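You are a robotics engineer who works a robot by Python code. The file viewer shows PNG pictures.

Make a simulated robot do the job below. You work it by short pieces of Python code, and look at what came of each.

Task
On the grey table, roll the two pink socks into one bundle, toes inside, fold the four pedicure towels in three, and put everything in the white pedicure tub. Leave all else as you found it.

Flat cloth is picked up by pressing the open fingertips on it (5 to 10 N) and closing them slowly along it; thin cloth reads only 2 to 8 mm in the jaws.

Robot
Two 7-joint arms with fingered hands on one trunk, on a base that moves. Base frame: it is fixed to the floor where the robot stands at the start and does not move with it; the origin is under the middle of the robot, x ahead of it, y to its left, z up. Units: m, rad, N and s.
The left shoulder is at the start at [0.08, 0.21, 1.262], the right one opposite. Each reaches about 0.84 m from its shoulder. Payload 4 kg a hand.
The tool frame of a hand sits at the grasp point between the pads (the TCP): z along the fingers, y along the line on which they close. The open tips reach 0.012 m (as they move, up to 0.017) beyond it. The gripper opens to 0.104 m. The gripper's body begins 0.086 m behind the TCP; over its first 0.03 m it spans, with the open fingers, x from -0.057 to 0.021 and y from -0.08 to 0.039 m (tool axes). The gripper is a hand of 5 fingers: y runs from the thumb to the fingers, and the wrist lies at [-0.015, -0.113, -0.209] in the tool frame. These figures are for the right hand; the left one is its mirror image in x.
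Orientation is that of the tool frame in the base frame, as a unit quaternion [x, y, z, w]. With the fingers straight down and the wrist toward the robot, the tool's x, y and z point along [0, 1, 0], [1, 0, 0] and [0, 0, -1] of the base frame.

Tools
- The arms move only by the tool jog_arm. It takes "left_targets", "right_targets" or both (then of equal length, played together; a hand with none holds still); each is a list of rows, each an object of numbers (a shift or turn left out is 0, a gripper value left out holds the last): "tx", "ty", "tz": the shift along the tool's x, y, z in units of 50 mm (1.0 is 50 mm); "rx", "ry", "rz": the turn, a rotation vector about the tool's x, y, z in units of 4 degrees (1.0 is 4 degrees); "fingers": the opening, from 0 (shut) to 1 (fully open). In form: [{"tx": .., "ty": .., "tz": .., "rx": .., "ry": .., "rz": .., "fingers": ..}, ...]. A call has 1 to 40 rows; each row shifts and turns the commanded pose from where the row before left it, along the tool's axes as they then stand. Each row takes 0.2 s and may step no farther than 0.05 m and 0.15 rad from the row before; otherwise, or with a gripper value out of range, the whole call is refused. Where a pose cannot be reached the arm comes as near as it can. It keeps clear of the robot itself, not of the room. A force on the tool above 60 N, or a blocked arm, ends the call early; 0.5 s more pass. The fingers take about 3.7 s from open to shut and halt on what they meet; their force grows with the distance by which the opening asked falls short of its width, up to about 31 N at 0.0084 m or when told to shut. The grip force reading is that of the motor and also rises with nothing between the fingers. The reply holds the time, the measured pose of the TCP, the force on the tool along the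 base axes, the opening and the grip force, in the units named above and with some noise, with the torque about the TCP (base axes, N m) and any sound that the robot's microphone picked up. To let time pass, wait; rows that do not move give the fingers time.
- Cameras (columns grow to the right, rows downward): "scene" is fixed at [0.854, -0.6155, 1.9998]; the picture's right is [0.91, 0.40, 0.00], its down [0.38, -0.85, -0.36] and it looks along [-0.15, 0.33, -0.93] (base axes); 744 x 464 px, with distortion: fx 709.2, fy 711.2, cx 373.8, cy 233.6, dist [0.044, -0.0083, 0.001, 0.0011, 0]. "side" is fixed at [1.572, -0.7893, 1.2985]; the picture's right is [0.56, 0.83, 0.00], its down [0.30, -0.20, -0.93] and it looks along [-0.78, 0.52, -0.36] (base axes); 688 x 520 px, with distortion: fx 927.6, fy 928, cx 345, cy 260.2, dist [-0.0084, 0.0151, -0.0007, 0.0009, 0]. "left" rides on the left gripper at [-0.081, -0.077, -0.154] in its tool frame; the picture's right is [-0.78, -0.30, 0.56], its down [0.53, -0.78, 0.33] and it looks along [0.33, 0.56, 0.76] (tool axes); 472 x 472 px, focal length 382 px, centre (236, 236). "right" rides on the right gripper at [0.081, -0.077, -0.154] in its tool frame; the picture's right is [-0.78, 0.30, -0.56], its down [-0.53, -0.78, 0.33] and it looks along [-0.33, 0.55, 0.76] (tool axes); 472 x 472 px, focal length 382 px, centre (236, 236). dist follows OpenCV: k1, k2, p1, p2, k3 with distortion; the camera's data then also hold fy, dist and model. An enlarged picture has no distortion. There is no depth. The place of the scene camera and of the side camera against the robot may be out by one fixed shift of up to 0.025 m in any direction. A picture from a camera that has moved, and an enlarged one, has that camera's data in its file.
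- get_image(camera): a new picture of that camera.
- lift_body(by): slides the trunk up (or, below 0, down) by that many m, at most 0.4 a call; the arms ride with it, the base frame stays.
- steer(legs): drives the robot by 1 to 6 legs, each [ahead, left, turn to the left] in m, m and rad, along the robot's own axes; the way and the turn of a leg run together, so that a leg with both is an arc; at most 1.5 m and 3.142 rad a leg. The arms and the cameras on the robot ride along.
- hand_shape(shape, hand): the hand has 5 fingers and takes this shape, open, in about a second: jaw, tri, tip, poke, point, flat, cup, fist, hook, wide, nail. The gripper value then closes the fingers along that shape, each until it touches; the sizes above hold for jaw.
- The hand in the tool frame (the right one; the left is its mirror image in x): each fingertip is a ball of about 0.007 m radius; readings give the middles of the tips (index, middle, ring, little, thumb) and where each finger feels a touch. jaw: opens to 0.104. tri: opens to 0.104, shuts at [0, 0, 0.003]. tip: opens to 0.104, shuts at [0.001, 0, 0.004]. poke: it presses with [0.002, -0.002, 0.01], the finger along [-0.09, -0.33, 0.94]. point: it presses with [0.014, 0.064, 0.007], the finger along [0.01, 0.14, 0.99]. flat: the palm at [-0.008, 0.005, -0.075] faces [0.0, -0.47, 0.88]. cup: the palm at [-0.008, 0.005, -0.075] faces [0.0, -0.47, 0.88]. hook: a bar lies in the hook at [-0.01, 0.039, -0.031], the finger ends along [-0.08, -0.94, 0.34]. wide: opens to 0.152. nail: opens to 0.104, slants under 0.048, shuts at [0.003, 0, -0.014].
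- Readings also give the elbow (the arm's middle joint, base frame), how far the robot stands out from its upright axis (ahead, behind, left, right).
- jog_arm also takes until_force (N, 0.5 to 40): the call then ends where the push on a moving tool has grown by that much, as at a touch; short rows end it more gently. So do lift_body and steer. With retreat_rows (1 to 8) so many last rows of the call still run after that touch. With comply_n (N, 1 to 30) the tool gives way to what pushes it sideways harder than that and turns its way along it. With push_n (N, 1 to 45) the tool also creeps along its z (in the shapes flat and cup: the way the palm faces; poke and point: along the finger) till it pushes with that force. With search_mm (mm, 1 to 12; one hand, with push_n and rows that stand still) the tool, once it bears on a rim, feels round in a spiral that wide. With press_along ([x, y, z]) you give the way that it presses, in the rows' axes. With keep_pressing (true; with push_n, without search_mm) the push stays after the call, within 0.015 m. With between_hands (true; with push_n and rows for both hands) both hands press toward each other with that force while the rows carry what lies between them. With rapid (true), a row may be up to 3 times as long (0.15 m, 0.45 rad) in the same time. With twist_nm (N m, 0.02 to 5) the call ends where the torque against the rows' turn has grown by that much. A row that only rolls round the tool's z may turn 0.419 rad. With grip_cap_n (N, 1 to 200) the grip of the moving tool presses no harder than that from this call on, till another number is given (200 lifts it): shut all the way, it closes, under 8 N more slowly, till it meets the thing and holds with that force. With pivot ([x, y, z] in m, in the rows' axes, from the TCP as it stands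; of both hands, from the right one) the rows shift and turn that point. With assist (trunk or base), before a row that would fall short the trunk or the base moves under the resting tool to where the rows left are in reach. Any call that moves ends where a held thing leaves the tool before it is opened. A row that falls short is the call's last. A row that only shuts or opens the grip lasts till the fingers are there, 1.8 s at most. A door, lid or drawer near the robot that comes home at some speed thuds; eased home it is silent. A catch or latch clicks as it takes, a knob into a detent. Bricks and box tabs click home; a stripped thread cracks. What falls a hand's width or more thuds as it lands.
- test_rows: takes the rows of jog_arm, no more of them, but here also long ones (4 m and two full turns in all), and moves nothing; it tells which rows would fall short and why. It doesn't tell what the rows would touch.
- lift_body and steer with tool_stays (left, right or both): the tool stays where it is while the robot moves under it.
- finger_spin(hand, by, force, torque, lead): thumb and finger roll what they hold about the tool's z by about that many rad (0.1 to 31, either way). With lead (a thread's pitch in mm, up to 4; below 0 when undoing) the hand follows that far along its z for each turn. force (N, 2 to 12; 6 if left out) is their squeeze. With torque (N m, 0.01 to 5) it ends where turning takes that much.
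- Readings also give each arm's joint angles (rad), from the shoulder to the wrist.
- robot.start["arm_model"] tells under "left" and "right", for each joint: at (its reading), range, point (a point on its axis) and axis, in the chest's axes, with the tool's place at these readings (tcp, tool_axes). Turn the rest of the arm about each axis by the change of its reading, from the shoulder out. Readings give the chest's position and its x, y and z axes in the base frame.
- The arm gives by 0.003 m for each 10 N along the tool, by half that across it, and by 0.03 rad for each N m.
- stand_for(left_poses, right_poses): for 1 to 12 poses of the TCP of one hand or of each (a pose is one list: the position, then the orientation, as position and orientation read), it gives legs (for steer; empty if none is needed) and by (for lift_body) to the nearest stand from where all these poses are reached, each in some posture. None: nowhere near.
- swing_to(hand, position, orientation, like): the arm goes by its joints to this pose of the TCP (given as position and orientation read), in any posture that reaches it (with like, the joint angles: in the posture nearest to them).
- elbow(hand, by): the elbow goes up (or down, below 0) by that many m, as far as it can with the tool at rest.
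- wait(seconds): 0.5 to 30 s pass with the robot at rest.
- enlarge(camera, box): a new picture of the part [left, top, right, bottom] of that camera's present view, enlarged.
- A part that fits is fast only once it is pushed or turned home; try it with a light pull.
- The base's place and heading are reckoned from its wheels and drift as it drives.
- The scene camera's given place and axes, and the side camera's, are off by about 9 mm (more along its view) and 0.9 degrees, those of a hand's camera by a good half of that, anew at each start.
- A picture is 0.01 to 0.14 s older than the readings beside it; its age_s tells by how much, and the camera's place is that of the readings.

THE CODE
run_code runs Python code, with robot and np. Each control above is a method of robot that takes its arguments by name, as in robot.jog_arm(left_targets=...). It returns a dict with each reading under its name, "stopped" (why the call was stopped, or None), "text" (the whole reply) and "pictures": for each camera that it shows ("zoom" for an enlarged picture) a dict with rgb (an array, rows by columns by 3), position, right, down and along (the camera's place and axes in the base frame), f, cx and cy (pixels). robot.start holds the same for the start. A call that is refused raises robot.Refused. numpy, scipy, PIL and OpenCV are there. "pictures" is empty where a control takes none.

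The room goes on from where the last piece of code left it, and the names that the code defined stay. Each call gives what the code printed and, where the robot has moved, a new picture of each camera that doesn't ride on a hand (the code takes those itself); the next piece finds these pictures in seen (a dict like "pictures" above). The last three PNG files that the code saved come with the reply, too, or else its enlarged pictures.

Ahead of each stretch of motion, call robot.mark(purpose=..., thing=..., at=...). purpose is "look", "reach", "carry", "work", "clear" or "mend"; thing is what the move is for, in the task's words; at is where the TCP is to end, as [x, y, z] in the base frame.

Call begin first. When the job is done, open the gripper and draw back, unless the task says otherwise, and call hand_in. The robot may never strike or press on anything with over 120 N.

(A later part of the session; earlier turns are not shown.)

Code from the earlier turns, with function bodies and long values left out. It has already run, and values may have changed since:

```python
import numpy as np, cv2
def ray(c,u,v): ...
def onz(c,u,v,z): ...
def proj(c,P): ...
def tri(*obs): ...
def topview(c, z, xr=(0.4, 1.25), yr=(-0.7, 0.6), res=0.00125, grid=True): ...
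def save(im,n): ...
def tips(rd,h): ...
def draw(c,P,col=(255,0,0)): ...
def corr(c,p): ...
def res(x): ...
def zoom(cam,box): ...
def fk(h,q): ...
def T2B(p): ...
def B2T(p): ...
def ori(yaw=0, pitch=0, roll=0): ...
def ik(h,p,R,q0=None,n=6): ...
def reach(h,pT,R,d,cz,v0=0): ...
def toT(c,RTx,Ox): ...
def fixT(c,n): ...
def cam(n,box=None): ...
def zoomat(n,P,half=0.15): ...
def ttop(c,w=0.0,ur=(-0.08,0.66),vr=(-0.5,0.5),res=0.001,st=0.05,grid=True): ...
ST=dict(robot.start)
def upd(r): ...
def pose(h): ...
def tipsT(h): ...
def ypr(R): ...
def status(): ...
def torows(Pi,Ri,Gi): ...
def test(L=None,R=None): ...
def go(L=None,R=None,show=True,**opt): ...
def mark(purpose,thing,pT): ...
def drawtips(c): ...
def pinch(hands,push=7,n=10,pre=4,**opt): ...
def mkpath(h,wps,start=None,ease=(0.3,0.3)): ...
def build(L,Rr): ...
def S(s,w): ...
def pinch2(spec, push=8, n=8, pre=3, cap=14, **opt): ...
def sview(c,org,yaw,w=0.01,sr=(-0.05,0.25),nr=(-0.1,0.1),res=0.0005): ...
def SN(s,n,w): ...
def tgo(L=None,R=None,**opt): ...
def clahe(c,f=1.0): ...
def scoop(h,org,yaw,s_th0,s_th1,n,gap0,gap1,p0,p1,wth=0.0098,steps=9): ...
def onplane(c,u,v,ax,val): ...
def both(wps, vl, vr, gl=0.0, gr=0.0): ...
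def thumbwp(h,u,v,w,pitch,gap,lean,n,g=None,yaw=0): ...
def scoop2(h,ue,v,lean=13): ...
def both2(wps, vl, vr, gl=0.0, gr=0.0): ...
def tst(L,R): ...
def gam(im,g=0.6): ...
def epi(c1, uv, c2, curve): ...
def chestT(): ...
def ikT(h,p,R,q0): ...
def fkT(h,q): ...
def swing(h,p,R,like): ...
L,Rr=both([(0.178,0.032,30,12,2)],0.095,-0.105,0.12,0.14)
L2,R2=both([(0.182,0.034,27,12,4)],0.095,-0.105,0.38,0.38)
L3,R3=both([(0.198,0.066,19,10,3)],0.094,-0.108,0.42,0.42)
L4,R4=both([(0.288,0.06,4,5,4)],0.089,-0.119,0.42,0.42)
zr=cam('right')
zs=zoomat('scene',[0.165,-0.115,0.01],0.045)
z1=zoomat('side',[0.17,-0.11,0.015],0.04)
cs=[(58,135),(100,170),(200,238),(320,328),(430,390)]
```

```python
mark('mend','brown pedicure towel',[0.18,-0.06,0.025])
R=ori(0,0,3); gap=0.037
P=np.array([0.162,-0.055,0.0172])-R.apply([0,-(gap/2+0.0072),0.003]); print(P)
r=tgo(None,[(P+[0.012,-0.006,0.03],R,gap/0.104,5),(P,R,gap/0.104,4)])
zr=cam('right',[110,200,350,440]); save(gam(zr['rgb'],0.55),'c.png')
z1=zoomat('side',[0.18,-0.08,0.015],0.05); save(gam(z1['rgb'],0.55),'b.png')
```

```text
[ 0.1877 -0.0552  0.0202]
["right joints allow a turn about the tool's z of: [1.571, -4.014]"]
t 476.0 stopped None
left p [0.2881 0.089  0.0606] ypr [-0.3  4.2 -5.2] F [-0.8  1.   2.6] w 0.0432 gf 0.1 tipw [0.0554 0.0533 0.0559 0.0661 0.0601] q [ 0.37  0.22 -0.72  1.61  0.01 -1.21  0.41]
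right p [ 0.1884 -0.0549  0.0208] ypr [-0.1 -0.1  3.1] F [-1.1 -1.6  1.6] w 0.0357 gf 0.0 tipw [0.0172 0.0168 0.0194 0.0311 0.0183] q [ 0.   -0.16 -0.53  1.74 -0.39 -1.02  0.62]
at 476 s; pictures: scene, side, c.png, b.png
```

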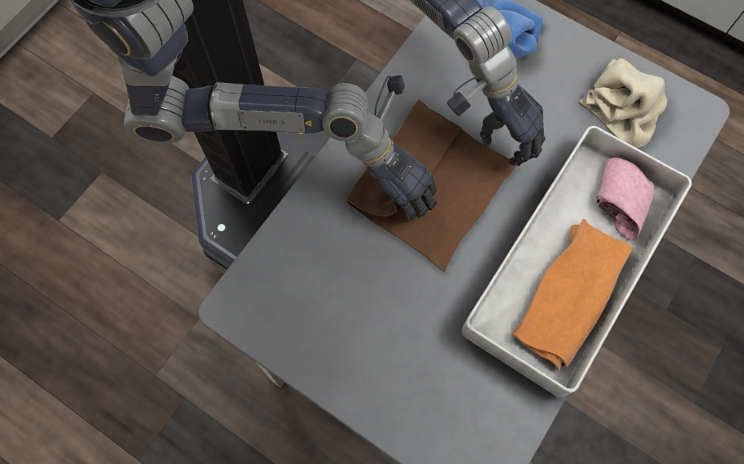

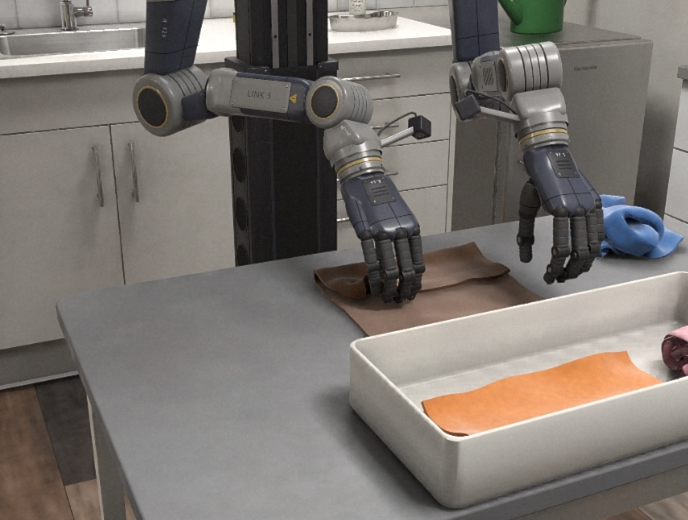

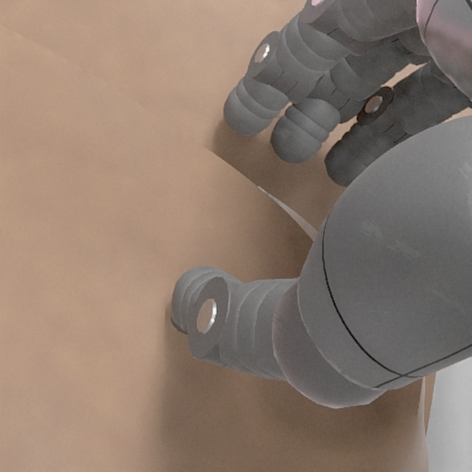

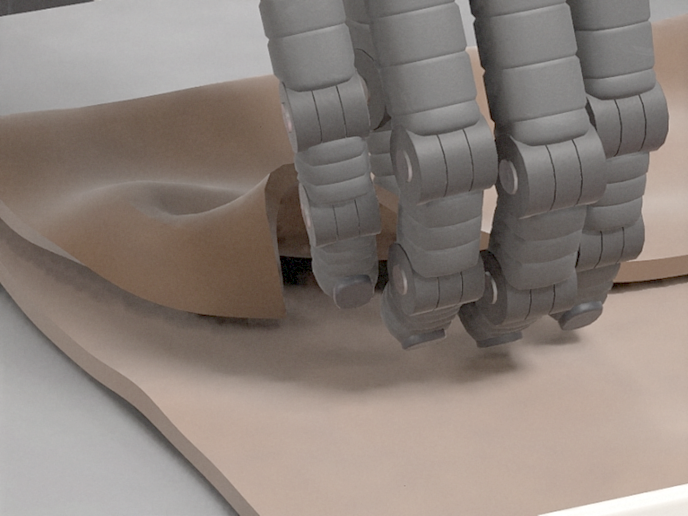

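```python
W=[thumbwp('right',0.162,-0.055,0.0170,1,0.026,3,2),thumbwp('right',0.162,-0.055,0.0205,10,0.014,3,3),thumbwp('right',0.162,-0.058,0.029,24,0.012,3,3)]
r=tgo(None,W)
zr=cam('right',[110,200,350,440]); save(gam(zr['rgb'],0.55),'c.png')
z1=zoomat('side',[0.18,-0.08,0.015],0.05); save(gam(z1['rgb'],0.55),'b.png')
```

```text
["right joints allow a turn about the tool's z of: [1.047, -2.793]"]
t 478.1 stopped None
left p [0.2883 0.0891 0.0605] ypr [-0.3  4.2 -5.2] F [-0.7  1.1  2.6] w 0.0432 gf 0.2 tipw [0.0553 0.0532 0.0558 0.066  0.06  ] q [ 0.37  0.21 -0.72  1.62  0.   -1.21  0.41]
right p [ 0.1758 -0.0584  0.0261] ypr [ 0.3 23.9  3.1] F [-1.5 -1.6  1.5] w 0.0109 gf 5.8 tipw [0.0196 0.019  0.0215 0.0313 0.0275] q [ 0.01  0.13 -0.52  1.62 -0.   -1.52  0.53]
at 478 s; pictures: scene, side, c.png, b.png
```

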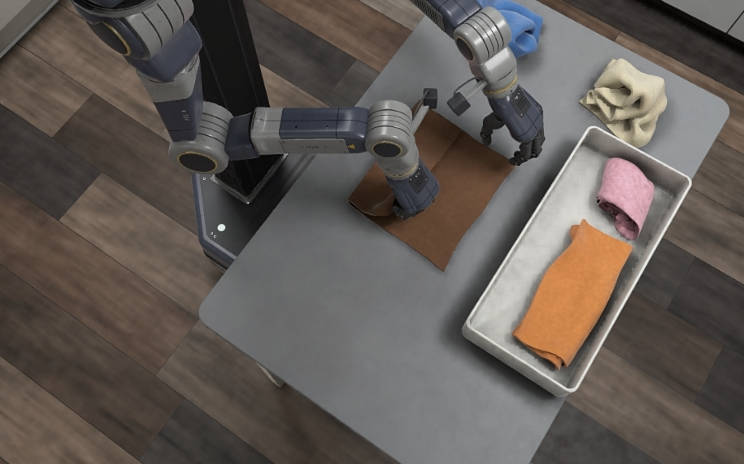

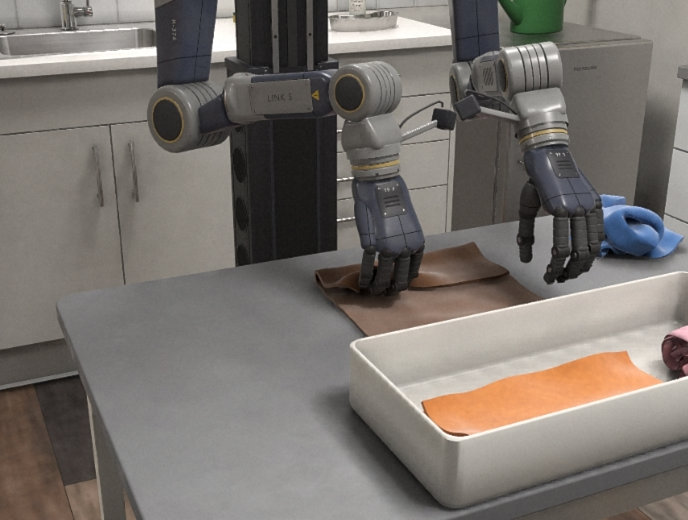

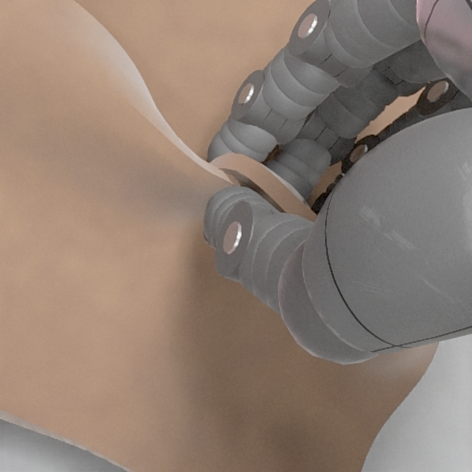

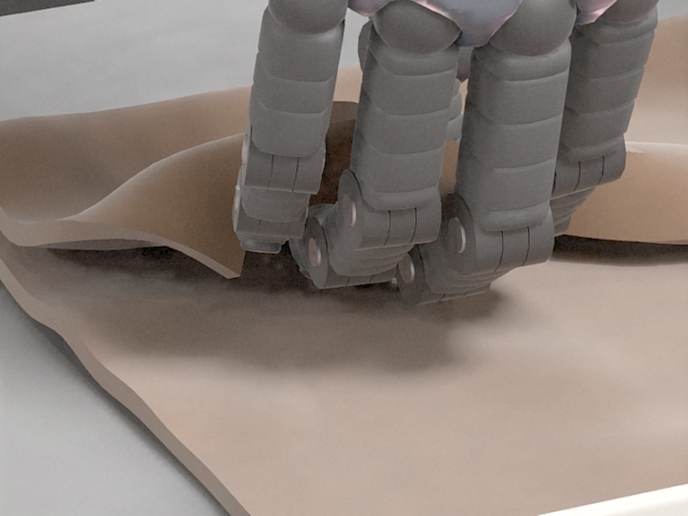

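```python
R=ori(0,24,3)
r=tgo(None,[([0.178,-0.060,0.027],R,0.22,2),([0.178,-0.095,0.028],R,0.24,4),([0.186,-0.132,0.028],R,0.26,4),([0.212,-0.142,0.04],ori(0,18,3),0.34,3),([0.285,-0.121,0.06],ori(0,4,5),0.42,4)])
zs=zoomat('scene',[0.2,0,0.0],0.2); save(gam(ttop(zs,0.008,(0.05,0.36),(-0.2,0.2),0.0006,0.02),0.7),'a.png')
z1=zoomat('side',[0.16,-0.02,0.03],0.11); save(gam(z1['rgb'],0.7),'b.png')
```

```text
["right joints allow a turn about the tool's z of: [2.793, -3.316]"]
t 482.5 stopped None
left p [0.288  0.089  0.0607] ypr [-0.3  4.2 -5.2] F [-0.7  1.1  2.6] w 0.0432 gf 0.1 tipw [0.0555 0.0534 0.056  0.0662 0.0602] q [ 0.37  0.21 -0.72  1.62  0.   -1.21  0.41]
right p [ 0.2848 -0.1205  0.0598] ypr [-0.   4.4  4.9] F [-1.1 -2.1  0.7] w 0.0415 gf 0.1 tipw [0.0542 0.0518 0.054  0.0654 0.0583] q [ 0.14  0.16 -0.4   1.63 -0.02 -1.21  0.3 ]
at 483 s; pictures: scene, side, a.png, b.png
```

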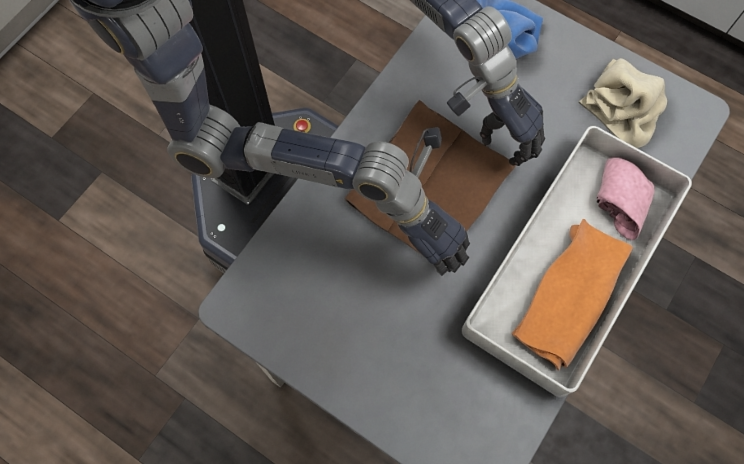

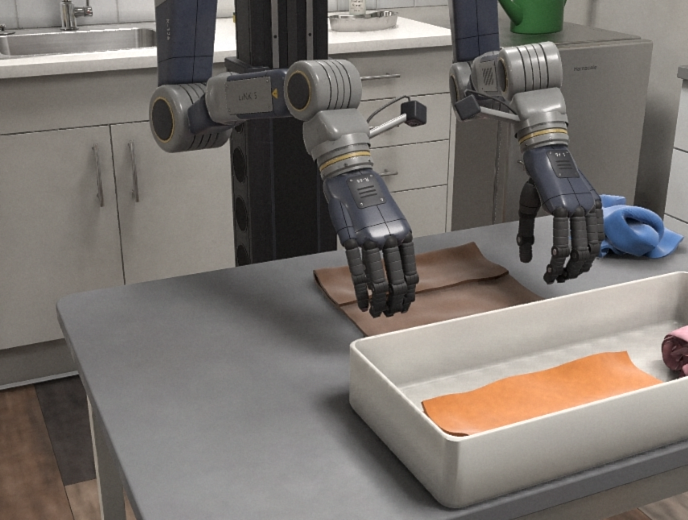

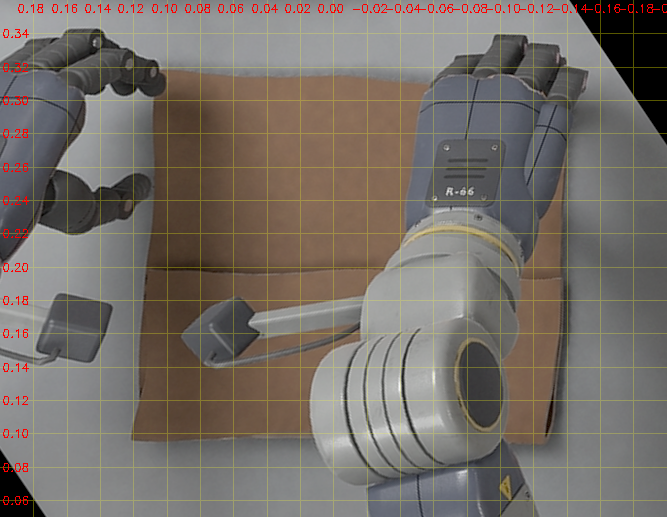

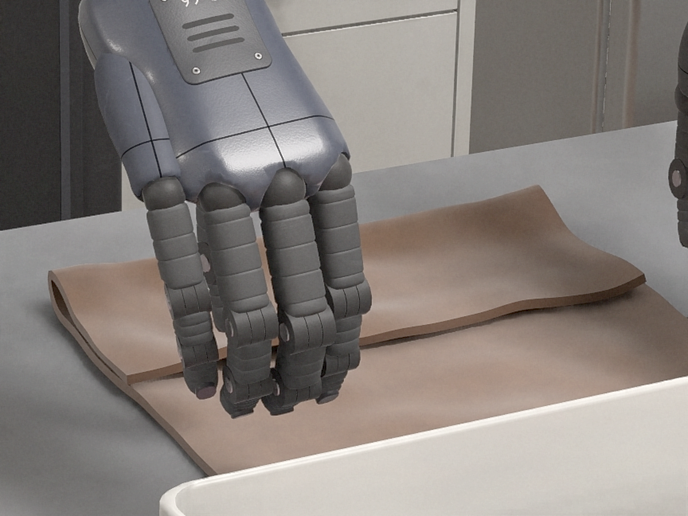

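```python
def corners_far(cl,cr):
    out=[]
    for c in(cl,cr):
        out.append(gam(ttop(c,0.004,(0.24,0.36),(0.04,0.16) if c is cl else (-0.17,-0.05),0.0003,0.02),0.6))
    return np.hstack(out)
zl=cam('left'); zr=cam('right'); save(corners_far(zl,zr),'c.png')
```

```text
at 483 s; pictures: c.png
```

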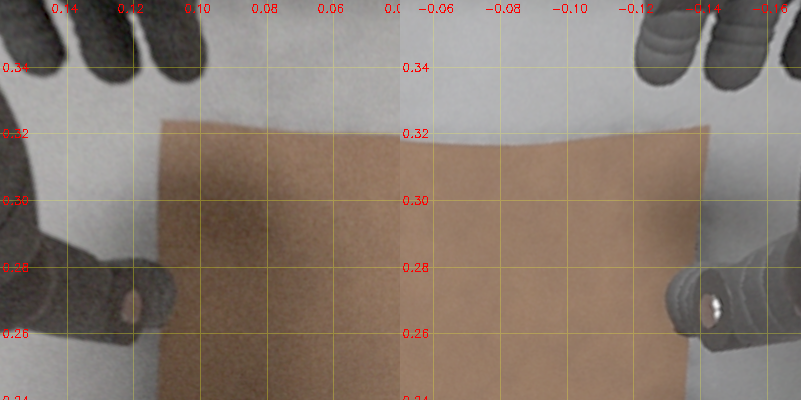

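```python
def farpinch(PL,PR):
    PL=np.array(PL);PR=np.array(PR)
    r=tgo([(PL+[-0.003,0,0.015],ori(0,2,-4),0.4,3),(PL,ori(0,2,-4),0.38,3)],[(PR+[-0.003,0,0.015],ori(0,2,4),0.4,3),(PR,ori(0,2,4),0.38,3)],show=False)
    if r:
        r=pinch2({'left':([-0.015,0,0],ori(0,0,-4)),'right':([-0.015,0,0],ori(0,0,4))},push=7,n=7,pre=2,cap=14)
    print(ST['left_fingertips'],ST['right_fingertips'])
    zl=cam('left',[140,220,340,420]); zr=cam('right',[132,220,332,420]); save(gam(np.hstack([zl['rgb'],zr['rgb']]),0.6),'c.png')
mark('reach','brown pedicure towel',[0.309,0.09,0.017])
farpinch([0.309,0.090,0.0175],[0.3055,-0.120,0.0175])
```

```text
['left_mean force: [2.07, -1.35, 6.53]', 'left_touch: [-, [0.0151, 0.0088, 0.0089], -, -, -]', 'right_mean force: [0.48, -1.04, 6.55]', 'right_touch: [-, [-0.0157, 0.0065, 0.0098], -, -, -]']
t 486.9 stopped None
left p [0.2959 0.0893 0.0129] ypr [ 0.1 -0.5 -3.9] F [ 2.1 -0.8  6.5] w 0.0133 gf 13.9 tipw [0.0097 0.0104 0.0111 0.0219 0.014 ] q [ 0.37  0.14 -0.72  1.48 -0.1  -0.96  0.44]
right p [ 0.2918 -0.1198  0.0125] ypr [ 0.1 -0.6  4.2] F [ 0.2 -1.8  7.5] w 0.0095 gf 14.4 tipw [0.0098 0.0099 0.0094 0.0217 0.0131] q [ 0.2   0.1  -0.47  1.51 -0.08 -0.95  0.33]
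[[-0.0059, 0.0131, 0.0037], [0.01, 0.0112, 0.0019], [0.0275, 0.0093, 0.0], [0.0433, 0.0111, -0.0119], [-0.0023, -0.0029, -0.001]] [[0.0056, 0.0091, 0.0032], [-0.0114, 0.0106, 0.0018], [-0.028, 0.0079, 0.0011], [-0.0431, 0.01, -0.0123], [0.0012, -0.0012, -0.0006]]
at 487 s; pictures: scene, side, c.png
```

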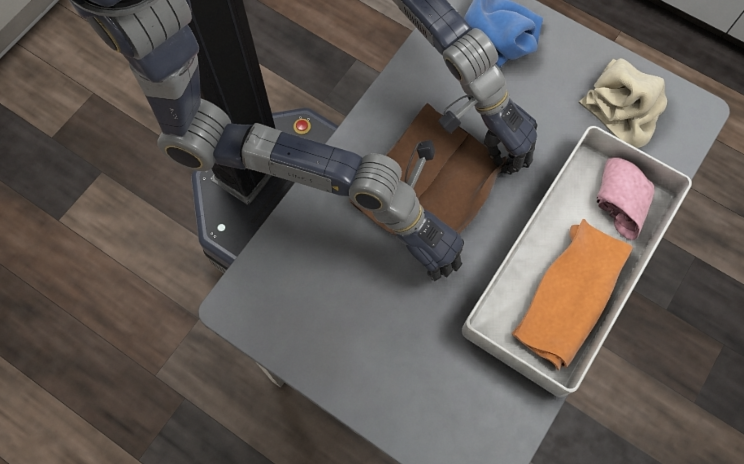

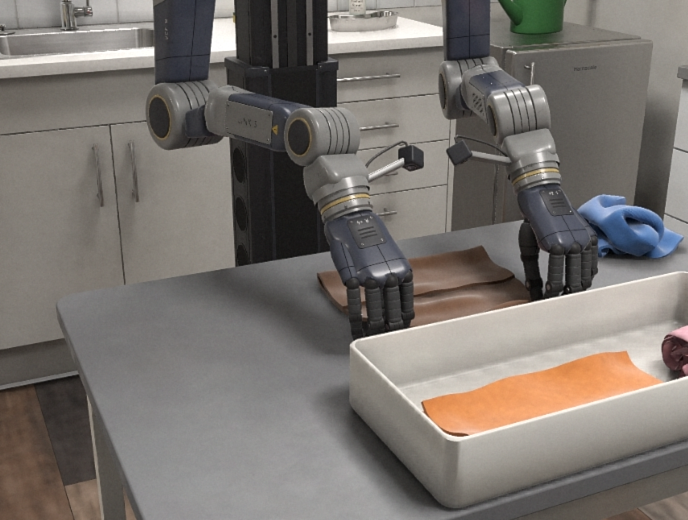

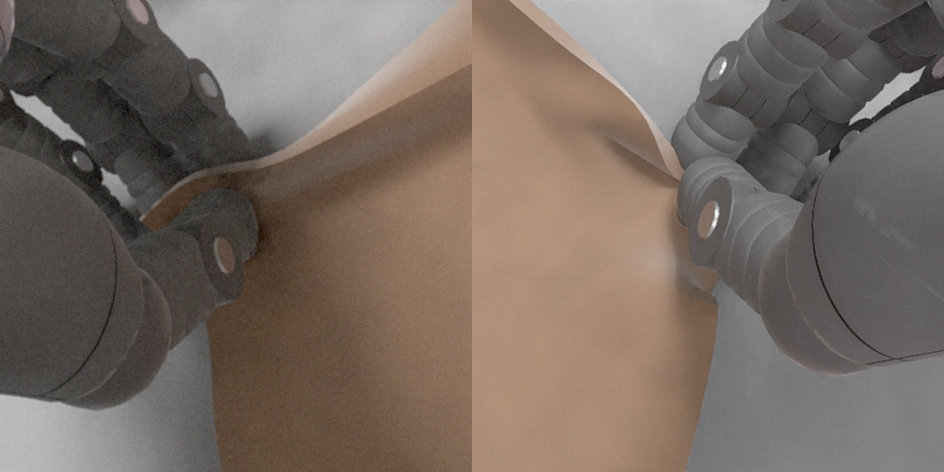

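```python
zr=cam('right',[180,260,290,370]); save(gam(zr['rgb'],0.5),'c.png')
zs=zoomat('scene',[0.27,-0.12,0.01],0.06); save(gam(zs['rgb'],0.5),'a.png')
```

```text
at 487 s; pictures: c.png, a.png
```

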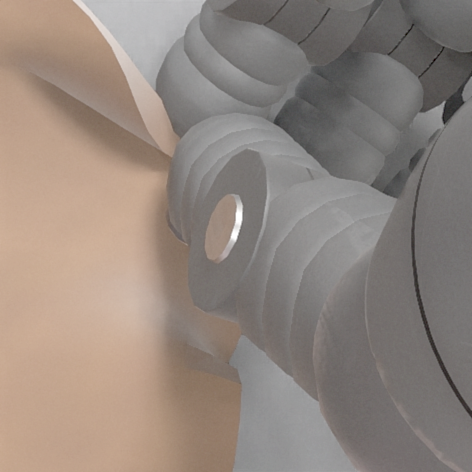

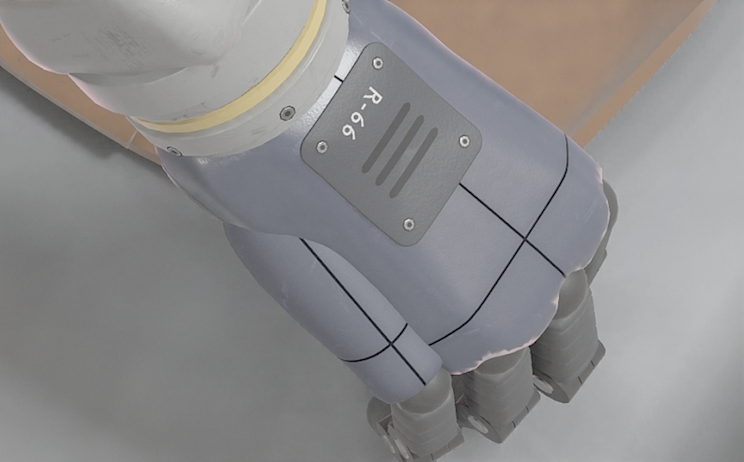

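```python
mark('mend','brown pedicure towel',[0.305,-0.12,0.016])
r=tgo(None,[([0.296,-0.120,0.024],ori(0,-1,4),0.12,2),([0.304,-0.120,0.028],ori(0,-2,4),0.40,5)])
zr=cam('right'); save(np.hstack([gam(zr['rgb'][200:,100:372],0.6),cv2.resize(gam(ttop(zr,0.004,(0.24,0.36),(-0.17,-0.05),0.0003,0.02),0.6),(272,272))]),'c.png')
zr2=cam('right',[110,210,330,430]); save(gam(ttop(zr2,0.004,(0.24,0.36),(-0.17,-0.05),0.00025,0.02),0.6),'a.png')
```

```text
['left_touch: [-, [0.0151, 0.0072, 0.0107], -, -, -]', "right joints allow a turn about the tool's z of: [2.793, -3.142]"]
t 488.8 stopped None
left p [0.2965 0.0891 0.0136] ypr [ 0.1 -0.6 -3.9] F [ 2.5 -0.4  9.5] w 0.0085 gf 13.4 tipw [0.0097 0.0108 0.0114 0.0226 0.0138] q [ 0.37  0.14 -0.72  1.49 -0.1  -0.96  0.44]
right p [ 0.3028 -0.12    0.0245] ypr [ 0.1 -1.7  3.8] F [-1.9 -1.   0.9] w 0.0405 gf 0.0 tipw [0.0211 0.0203 0.023  0.0351 0.0211] q [ 0.19  0.13 -0.47  1.51 -0.09 -0.96  0.34]
at 489 s; pictures: scene, side, c.png, a.png
```

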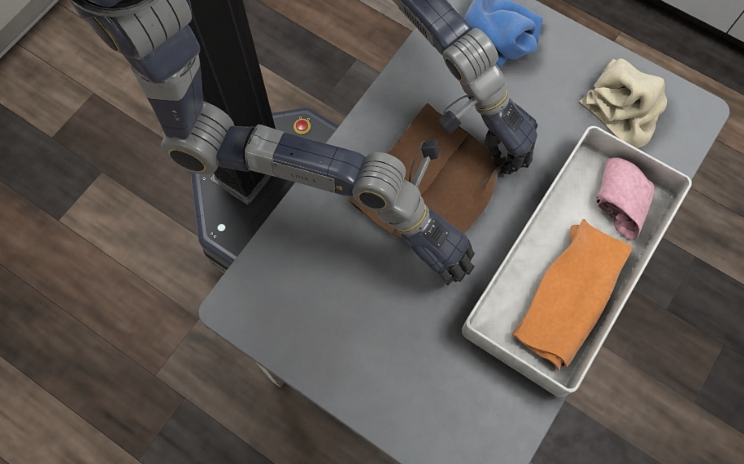

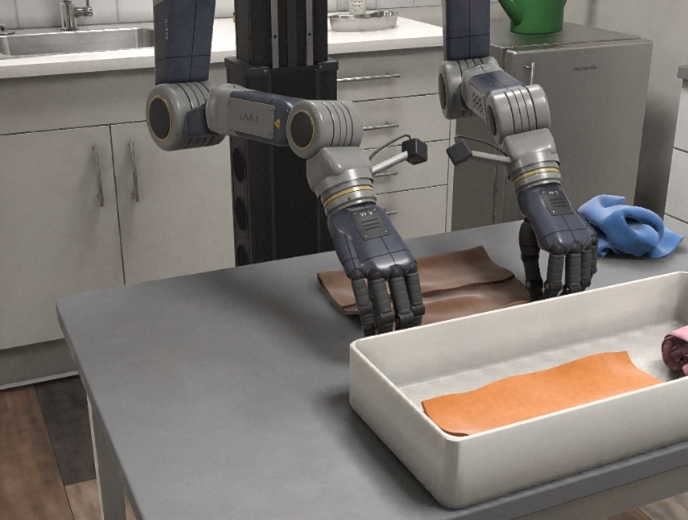

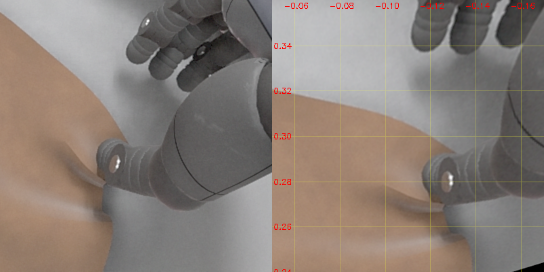

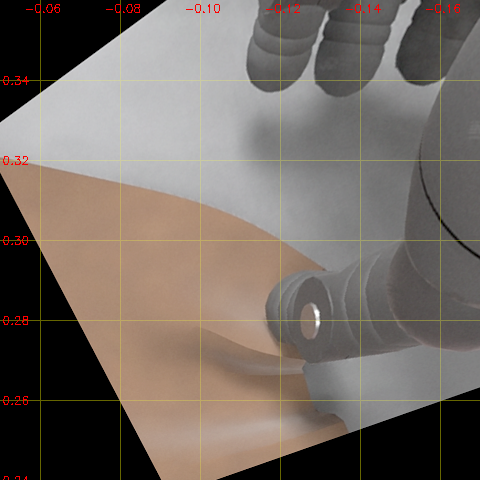

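```python
zs=zoomat('scene',[0.26,-0.10,0.01],0.08); save(gam(zs['rgb'],0.5),'a.png')
z1=zoomat('side',[0.26,-0.11,0.02],0.05); save(gam(z1['rgb'],0.5),'b.png')
save(gam(zr2['rgb'],0.55),'c.png')
```

```text
at 489 s; pictures: a.png, b.png, c.png
```

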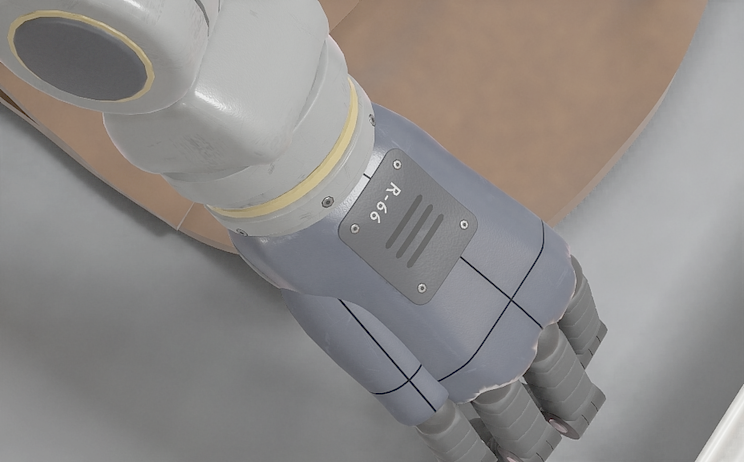

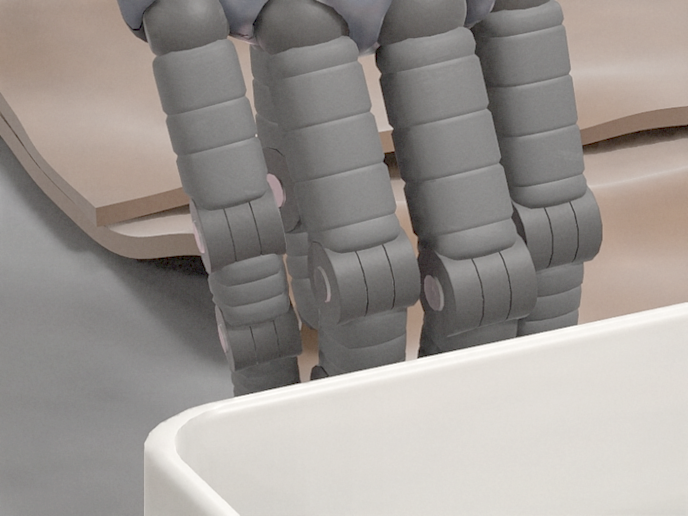

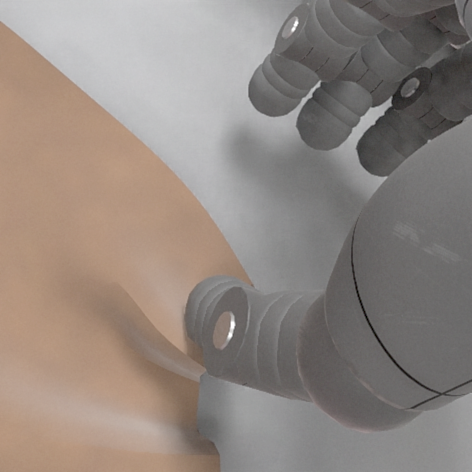

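```python
W=[thumbwp('right',0.277,-0.120,0.0150,-8,0.036,4,2),thumbwp('right',0.305,-0.123,0.0150,-14,0.020,4,5),thumbwp('right',0.303,-0.123,0.032,-10,0.020,4,2),thumbwp('right',0.279,-0.120,0.036,-3,0.040,4,4)]
r=tgo(None,W)
zr2=cam('right',[110,210,330,430]); save(np.hstack([gam(zr2['rgb'],0.55),cv2.resize(gam(ttop(zr2,0.004,(0.24,0.36),(-0.17,-0.05),0.00025,0.02),0.6),(472,472))]),'a.png')
```

```text
['left_touch: [-, [0.0153, 0.0069, 0.0114], -, -, -]', "right joints allow a turn about the tool's z of: [2.793, -3.316]"]
t 491.7 stopped None
left p [0.2964 0.0889 0.0138] ypr [ 0.  -0.6 -3.9] F [ 2.2 -0.8  9.1] w 0.0075 gf 14.1 tipw [0.0099 0.011  0.0122 0.0234 0.014 ] q [ 0.37  0.14 -0.72  1.49 -0.1  -0.96  0.44]
right p [ 0.306  -0.1204  0.0405] ypr [-0.3 -3.1  4. ] F [-2.  -0.5 -0.6] w 0.0391 gf 0.0 tipw [0.0388 0.037  0.0401 0.051  0.0358] q [ 0.18  0.13 -0.46  1.56 -0.1  -0.98  0.35]
at 492 s; pictures: scene, side, a.png
```

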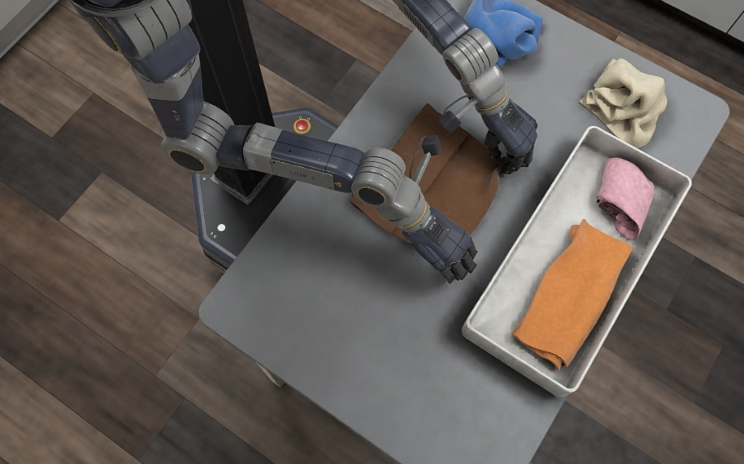

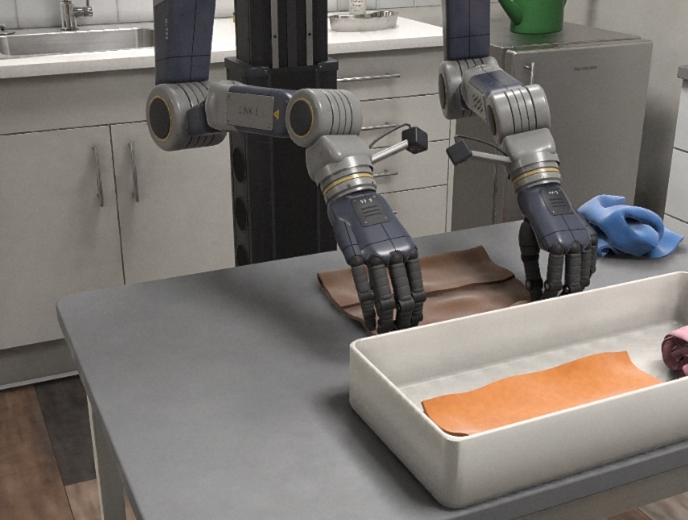

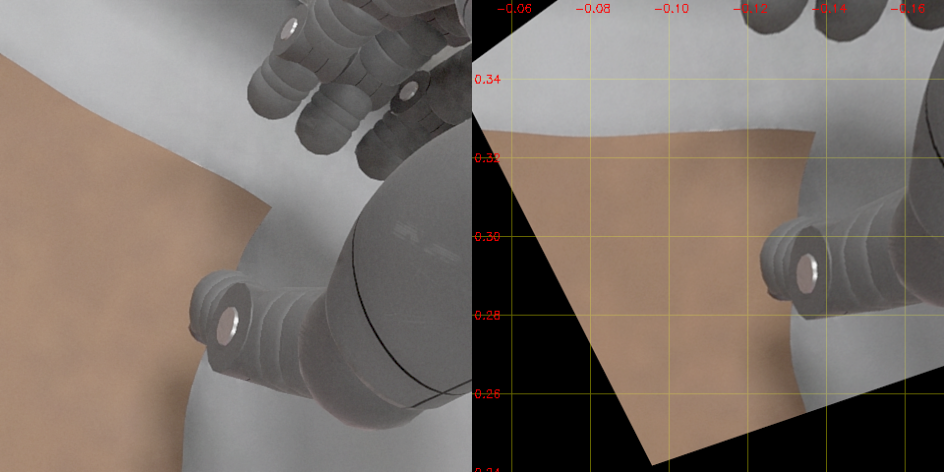

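```python
W=[thumbwp('right',0.285,-0.111,0.022,-2,0.038,3,3),thumbwp('right',0.285,-0.111,0.0105,-2,0.038,3,4)]
r=tgo(None,W)
zr2=cam('right',[110,210,330,430]); save(np.hstack([gam(zr2['rgb'],0.55),cv2.resize(gam(ttop(zr2,0.004,(0.24,0.36),(-0.17,-0.05),0.00025,0.02),0.6),(472,472))]),'a.png')
```

```text
['left_touch: [-, [0.0149, 0.0066, 0.0111], -, -, -]', "right joints allow a turn about the tool's z of: [2.443, -2.618]"]
t 493.5 stopped None
left p [0.2963 0.0889 0.0138] ypr [ 0.  -0.6 -3.9] F [ 2.3 -0.8  9.4] w 0.0075 gf 13.8 tipw [0.0099 0.011  0.0122 0.0234 0.014 ] q [ 0.37  0.14 -0.72  1.49 -0.1  -0.96  0.44]
right p [ 0.3114 -0.1113  0.0163] ypr [ 0.  -1.8  3.4] F [-1.4 -0.6  5.6] w 0.0391 gf 0.1 tipw [0.013  0.0121 0.0156 0.0263 0.0122] q [ 0.16  0.16 -0.48  1.45 -0.11 -0.94  0.39]
at 494 s; pictures: scene, side, a.png
```

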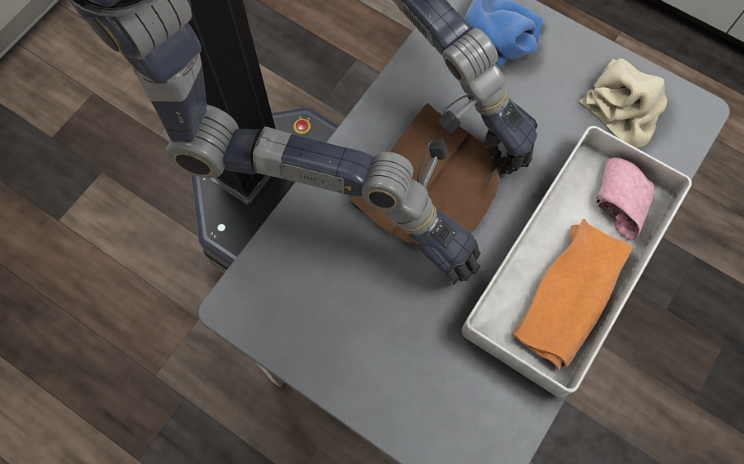

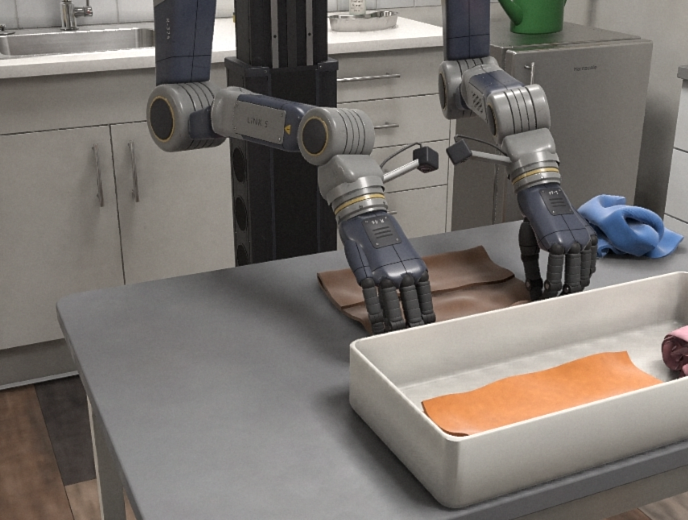

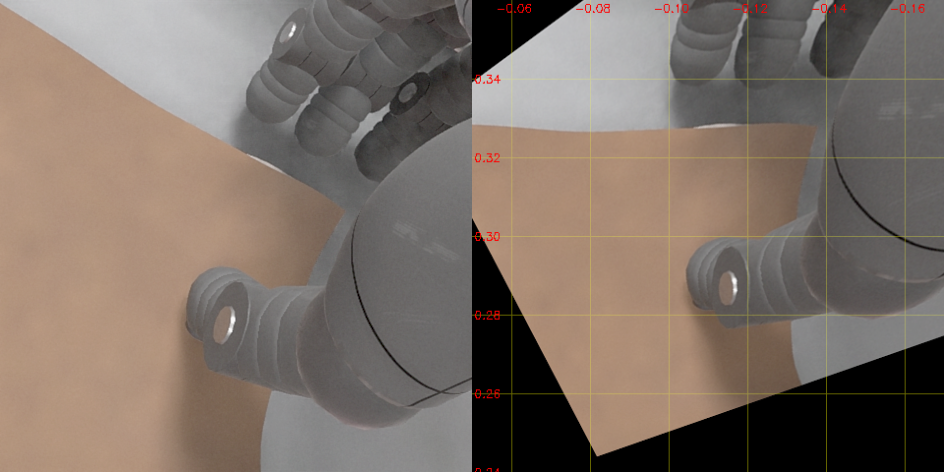

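```python
r=tgo(None,[thumbwp('right',0.285,-0.111,0.0103,-0.3,0.036,3,2)],show=False)
r=pinch2({'right':([-0.014,0,0],ori(0,0,3))},push=9,n=8,pre=1,cap=14)
print(ST['right_fingertips'])
zl=cam('left',[140,220,340,420]); zr=cam('right',[132,220,332,420]); save(gam(np.hstack([zl['rgb'],zr['rgb']]),0.6),'c.png')
```

```text
['left_mean force: [1.85, -1.02, 9.28]', 'left_touch: [-, [0.0156, 0.0067, 0.011], -, -, -]', 'right_mean force: [0.44, -2.67, 8.99]', 'right_touch: [[0.0026, 0.0141, 0.0113], [-0.0148, 0.0095, 0.01], -, -, -]']
t 497.1 stopped None
left p [0.2961 0.0888 0.0138] ypr [ 0.  -0.6 -3.9] F [ 2.1 -0.8  9.1] w 0.0071 gf 13.6 tipw [0.0106 0.0094 0.0122 0.0234 0.0136] q [ 0.37  0.14 -0.72  1.49 -0.1  -0.96  0.44]
right p [ 0.2994 -0.1111  0.0122] ypr [ 0.1 -0.6  3. ] F [ 0.7 -2.4  9.2] w 0.0136 gf 13.9 tipw [0.0099 0.0091 0.0097 0.022  0.0129] q [ 0.15  0.14 -0.48  1.47 -0.12 -0.96  0.39]
[[0.0063, 0.0131, 0.0027], [-0.0118, 0.0118, 0.0026], [-0.028, 0.0088, 0.0011], [-0.0432, 0.0112, -0.012], [0.0016, -0.003, -0.0007]]
at 497 s; pictures: scene, side, c.png
```

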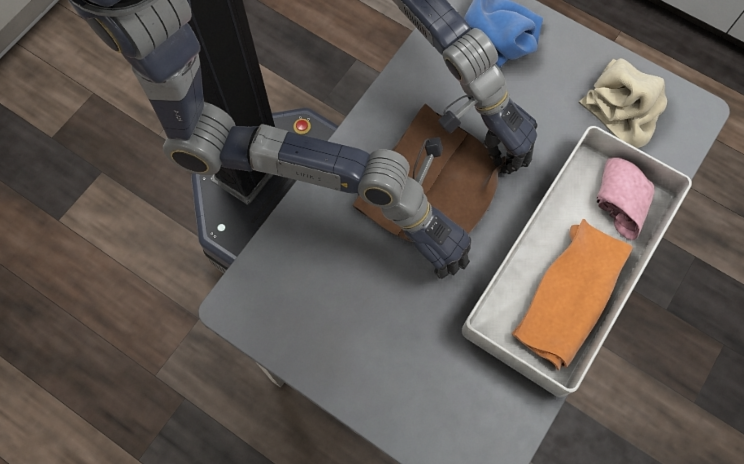

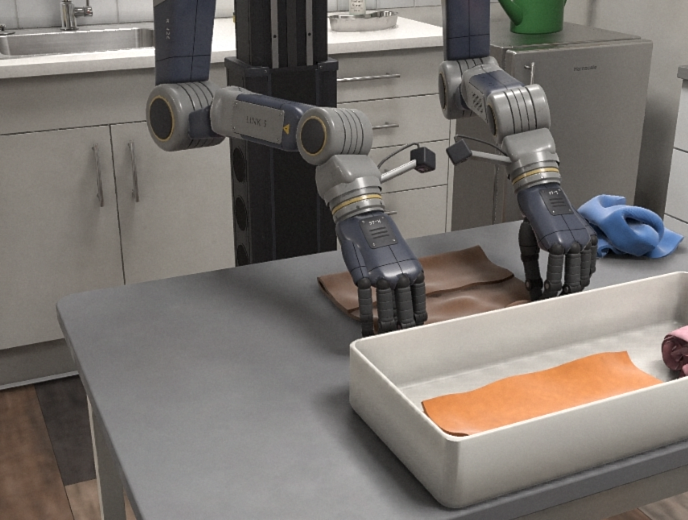

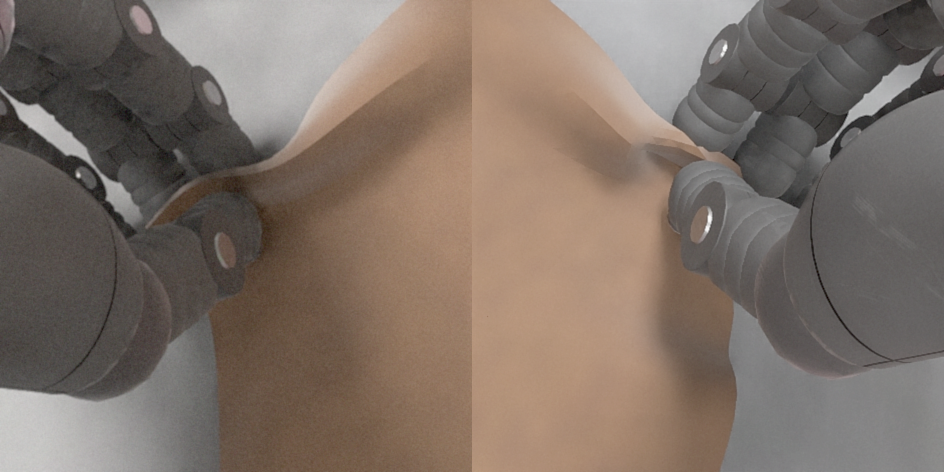

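```python
zs=zoomat('scene',[0.2,0,0.0],0.2); save(gam(ttop(zs,0.01,(0.05,0.36),(-0.2,0.2),0.0006,0.02),0.7),'a.png')
```

```text
at 497 s; pictures: a.png
```

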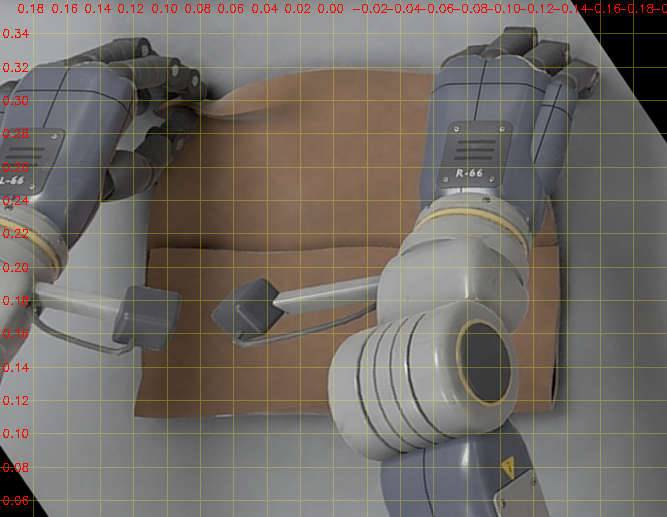

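```python
mark('work','brown pedicure towel',[0.148,0.094,0.045])
L1,R1=both([(0.290,0.042,-4,5,3),(0.258,0.072,-14,8,3)],0.090,-0.110)
L2,R2=both([(0.21,0.083,-25,10,3),(0.170,0.068,-36,12,3),(0.147,0.045,-48,12,3)],0.094,-0.108)
r=tgo(L1+L2,R1+R2)
if r:
    zs=zoomat('scene',[0.2,0,0.0],0.2); save(gam(ttop(zs,0.015,(0.05,0.28),(-0.2,0.2),0.0006,0.02),0.7),'a.png')
    z1=zoomat('side',[0.16,-0.01,0.03],0.11); save(gam(z1['rgb'],0.7),'b.png')
    zl=cam('left'); zr=cam('right'); save(gam(np.hstack([zl['rgb'],zr['rgb']]),0.6),'c.png')
```

```text
["left joints allow a turn about the tool's z of: [1.92, -0.698]", "right joints allow a turn about the tool's z of: [0.524, -1.745]"]
t 500.6 stopped None
left p [0.1449 0.0936 0.0411] ypr [  0.3 -47.6 -11.9] F [ 0.5 -1.  -0.9] w 0.0065 gf 14.3 tipw [0.0485 0.0434 0.0411 0.0484 0.0399] q [-0.06 -0.65 -0.18  1.53  0.08  0.61 -0.03]
right p [ 0.1443 -0.1075  0.0411] ypr [ -0.1 -47.3  11.9] F [-2.9 -2.7 -1.6] w 0.0078 gf 14.1 tipw [0.0482 0.0444 0.0413 0.0487 0.0398] q [ 0.08 -0.66 -0.21  1.53 -0.12  0.6   0.11]
at 501 s; pictures: scene, side, a.png, b.png, c.png
```

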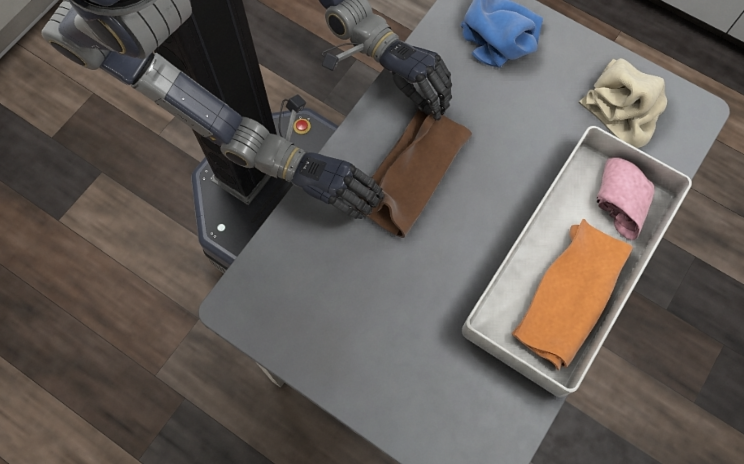

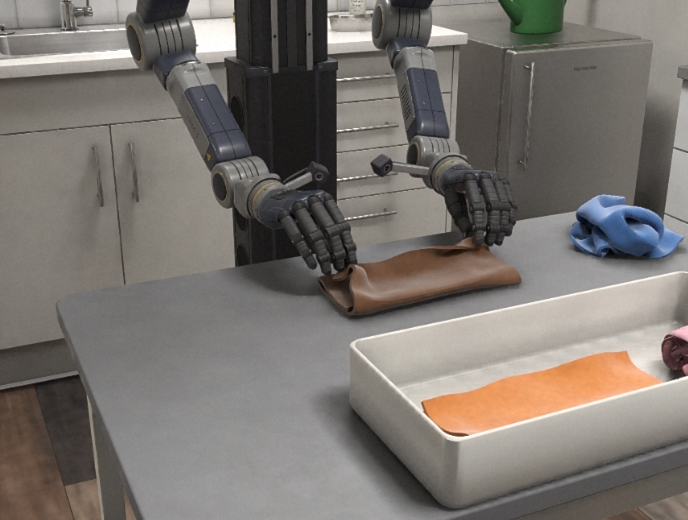

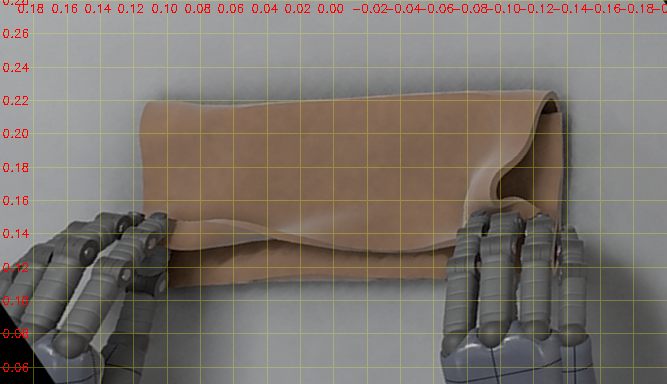

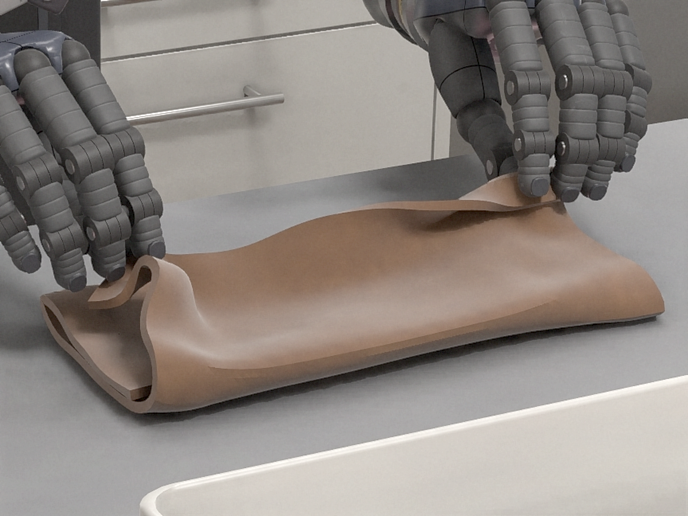

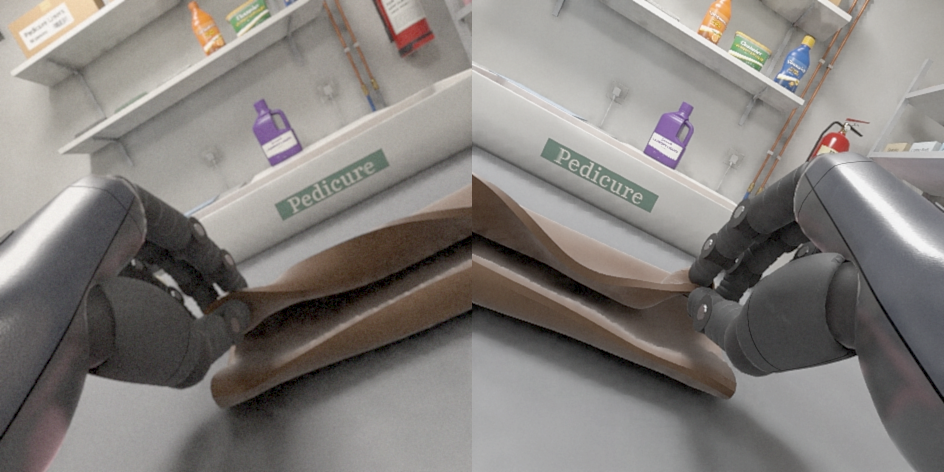

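```python
def lr(h,u,v,w,p,ro,g,n): return ([u,v,w],ori(0,p,-ro if h=='left' else ro),g,n)
mark('work','brown pedicure towel',[0.135,0.095,0.04])
L=[lr('left',0.136,0.095,0.040,-54,12,0,3)]; Rr=[lr('right',0.123,-0.110,0.038,-54,12,0,3)]
r=tgo(L,Rr,show=False)
z1=zoomat('side',[0.16,-0.01,0.03],0.11); save(gam(z1['rgb'],0.7),'c.png')
mark('clear','brown pedicure towel',[0.105,0.09,0.058])
L=[lr('left',0.136,0.095,0.049,-54,12,0.28,4),lr('left',0.103,0.092,0.057,-46,10,0.45,4)]; Rr=[lr('right',0.123,-0.110,0.047,-54,12,0.28,4),lr('right',0.100,-0.106,0.057,-46,10,0.45,4)]
r=tgo(L,Rr)
zs=zoomat('scene',[0.2,0,0.0],0.2); save(gam(ttop(zs,0.015,(0.05,0.28),(-0.2,0.2),0.0006,0.02),0.7),'a.png')
z1=zoomat('side',[0.16,-0.01,0.03],0.11); save(gam(z1['rgb'],0.7),'b.png')
```

```text
["left joints allow a turn about the tool's z of: [1.92, -0.524]", "right joints allow a turn about the tool's z of: [0.349, -1.92]"]
t 505.2 stopped None
left p [0.1027 0.0919 0.057 ] ypr [ -0.7 -46.3  -9.5] F [ 0.2 -0.5 -0.3] w 0.0456 gf 0.0 tipw [0.0754 0.0756 0.0761 0.0847 0.0329] q [-0.02 -0.8  -0.21  1.63  0.07  0.63 -0.09]
right p [ 0.0993 -0.1065  0.0568] ypr [  0.1 -46.1   9.7] F [-1.5 -1.2 -1.4] w 0.0449 gf 0.0 tipw [0.0772 0.0745 0.076  0.0828 0.0331] q [ 0.1  -0.83 -0.22  1.63 -0.13  0.63  0.05]
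at 505 s; pictures: scene, side, c.png, a.png, b.png
```

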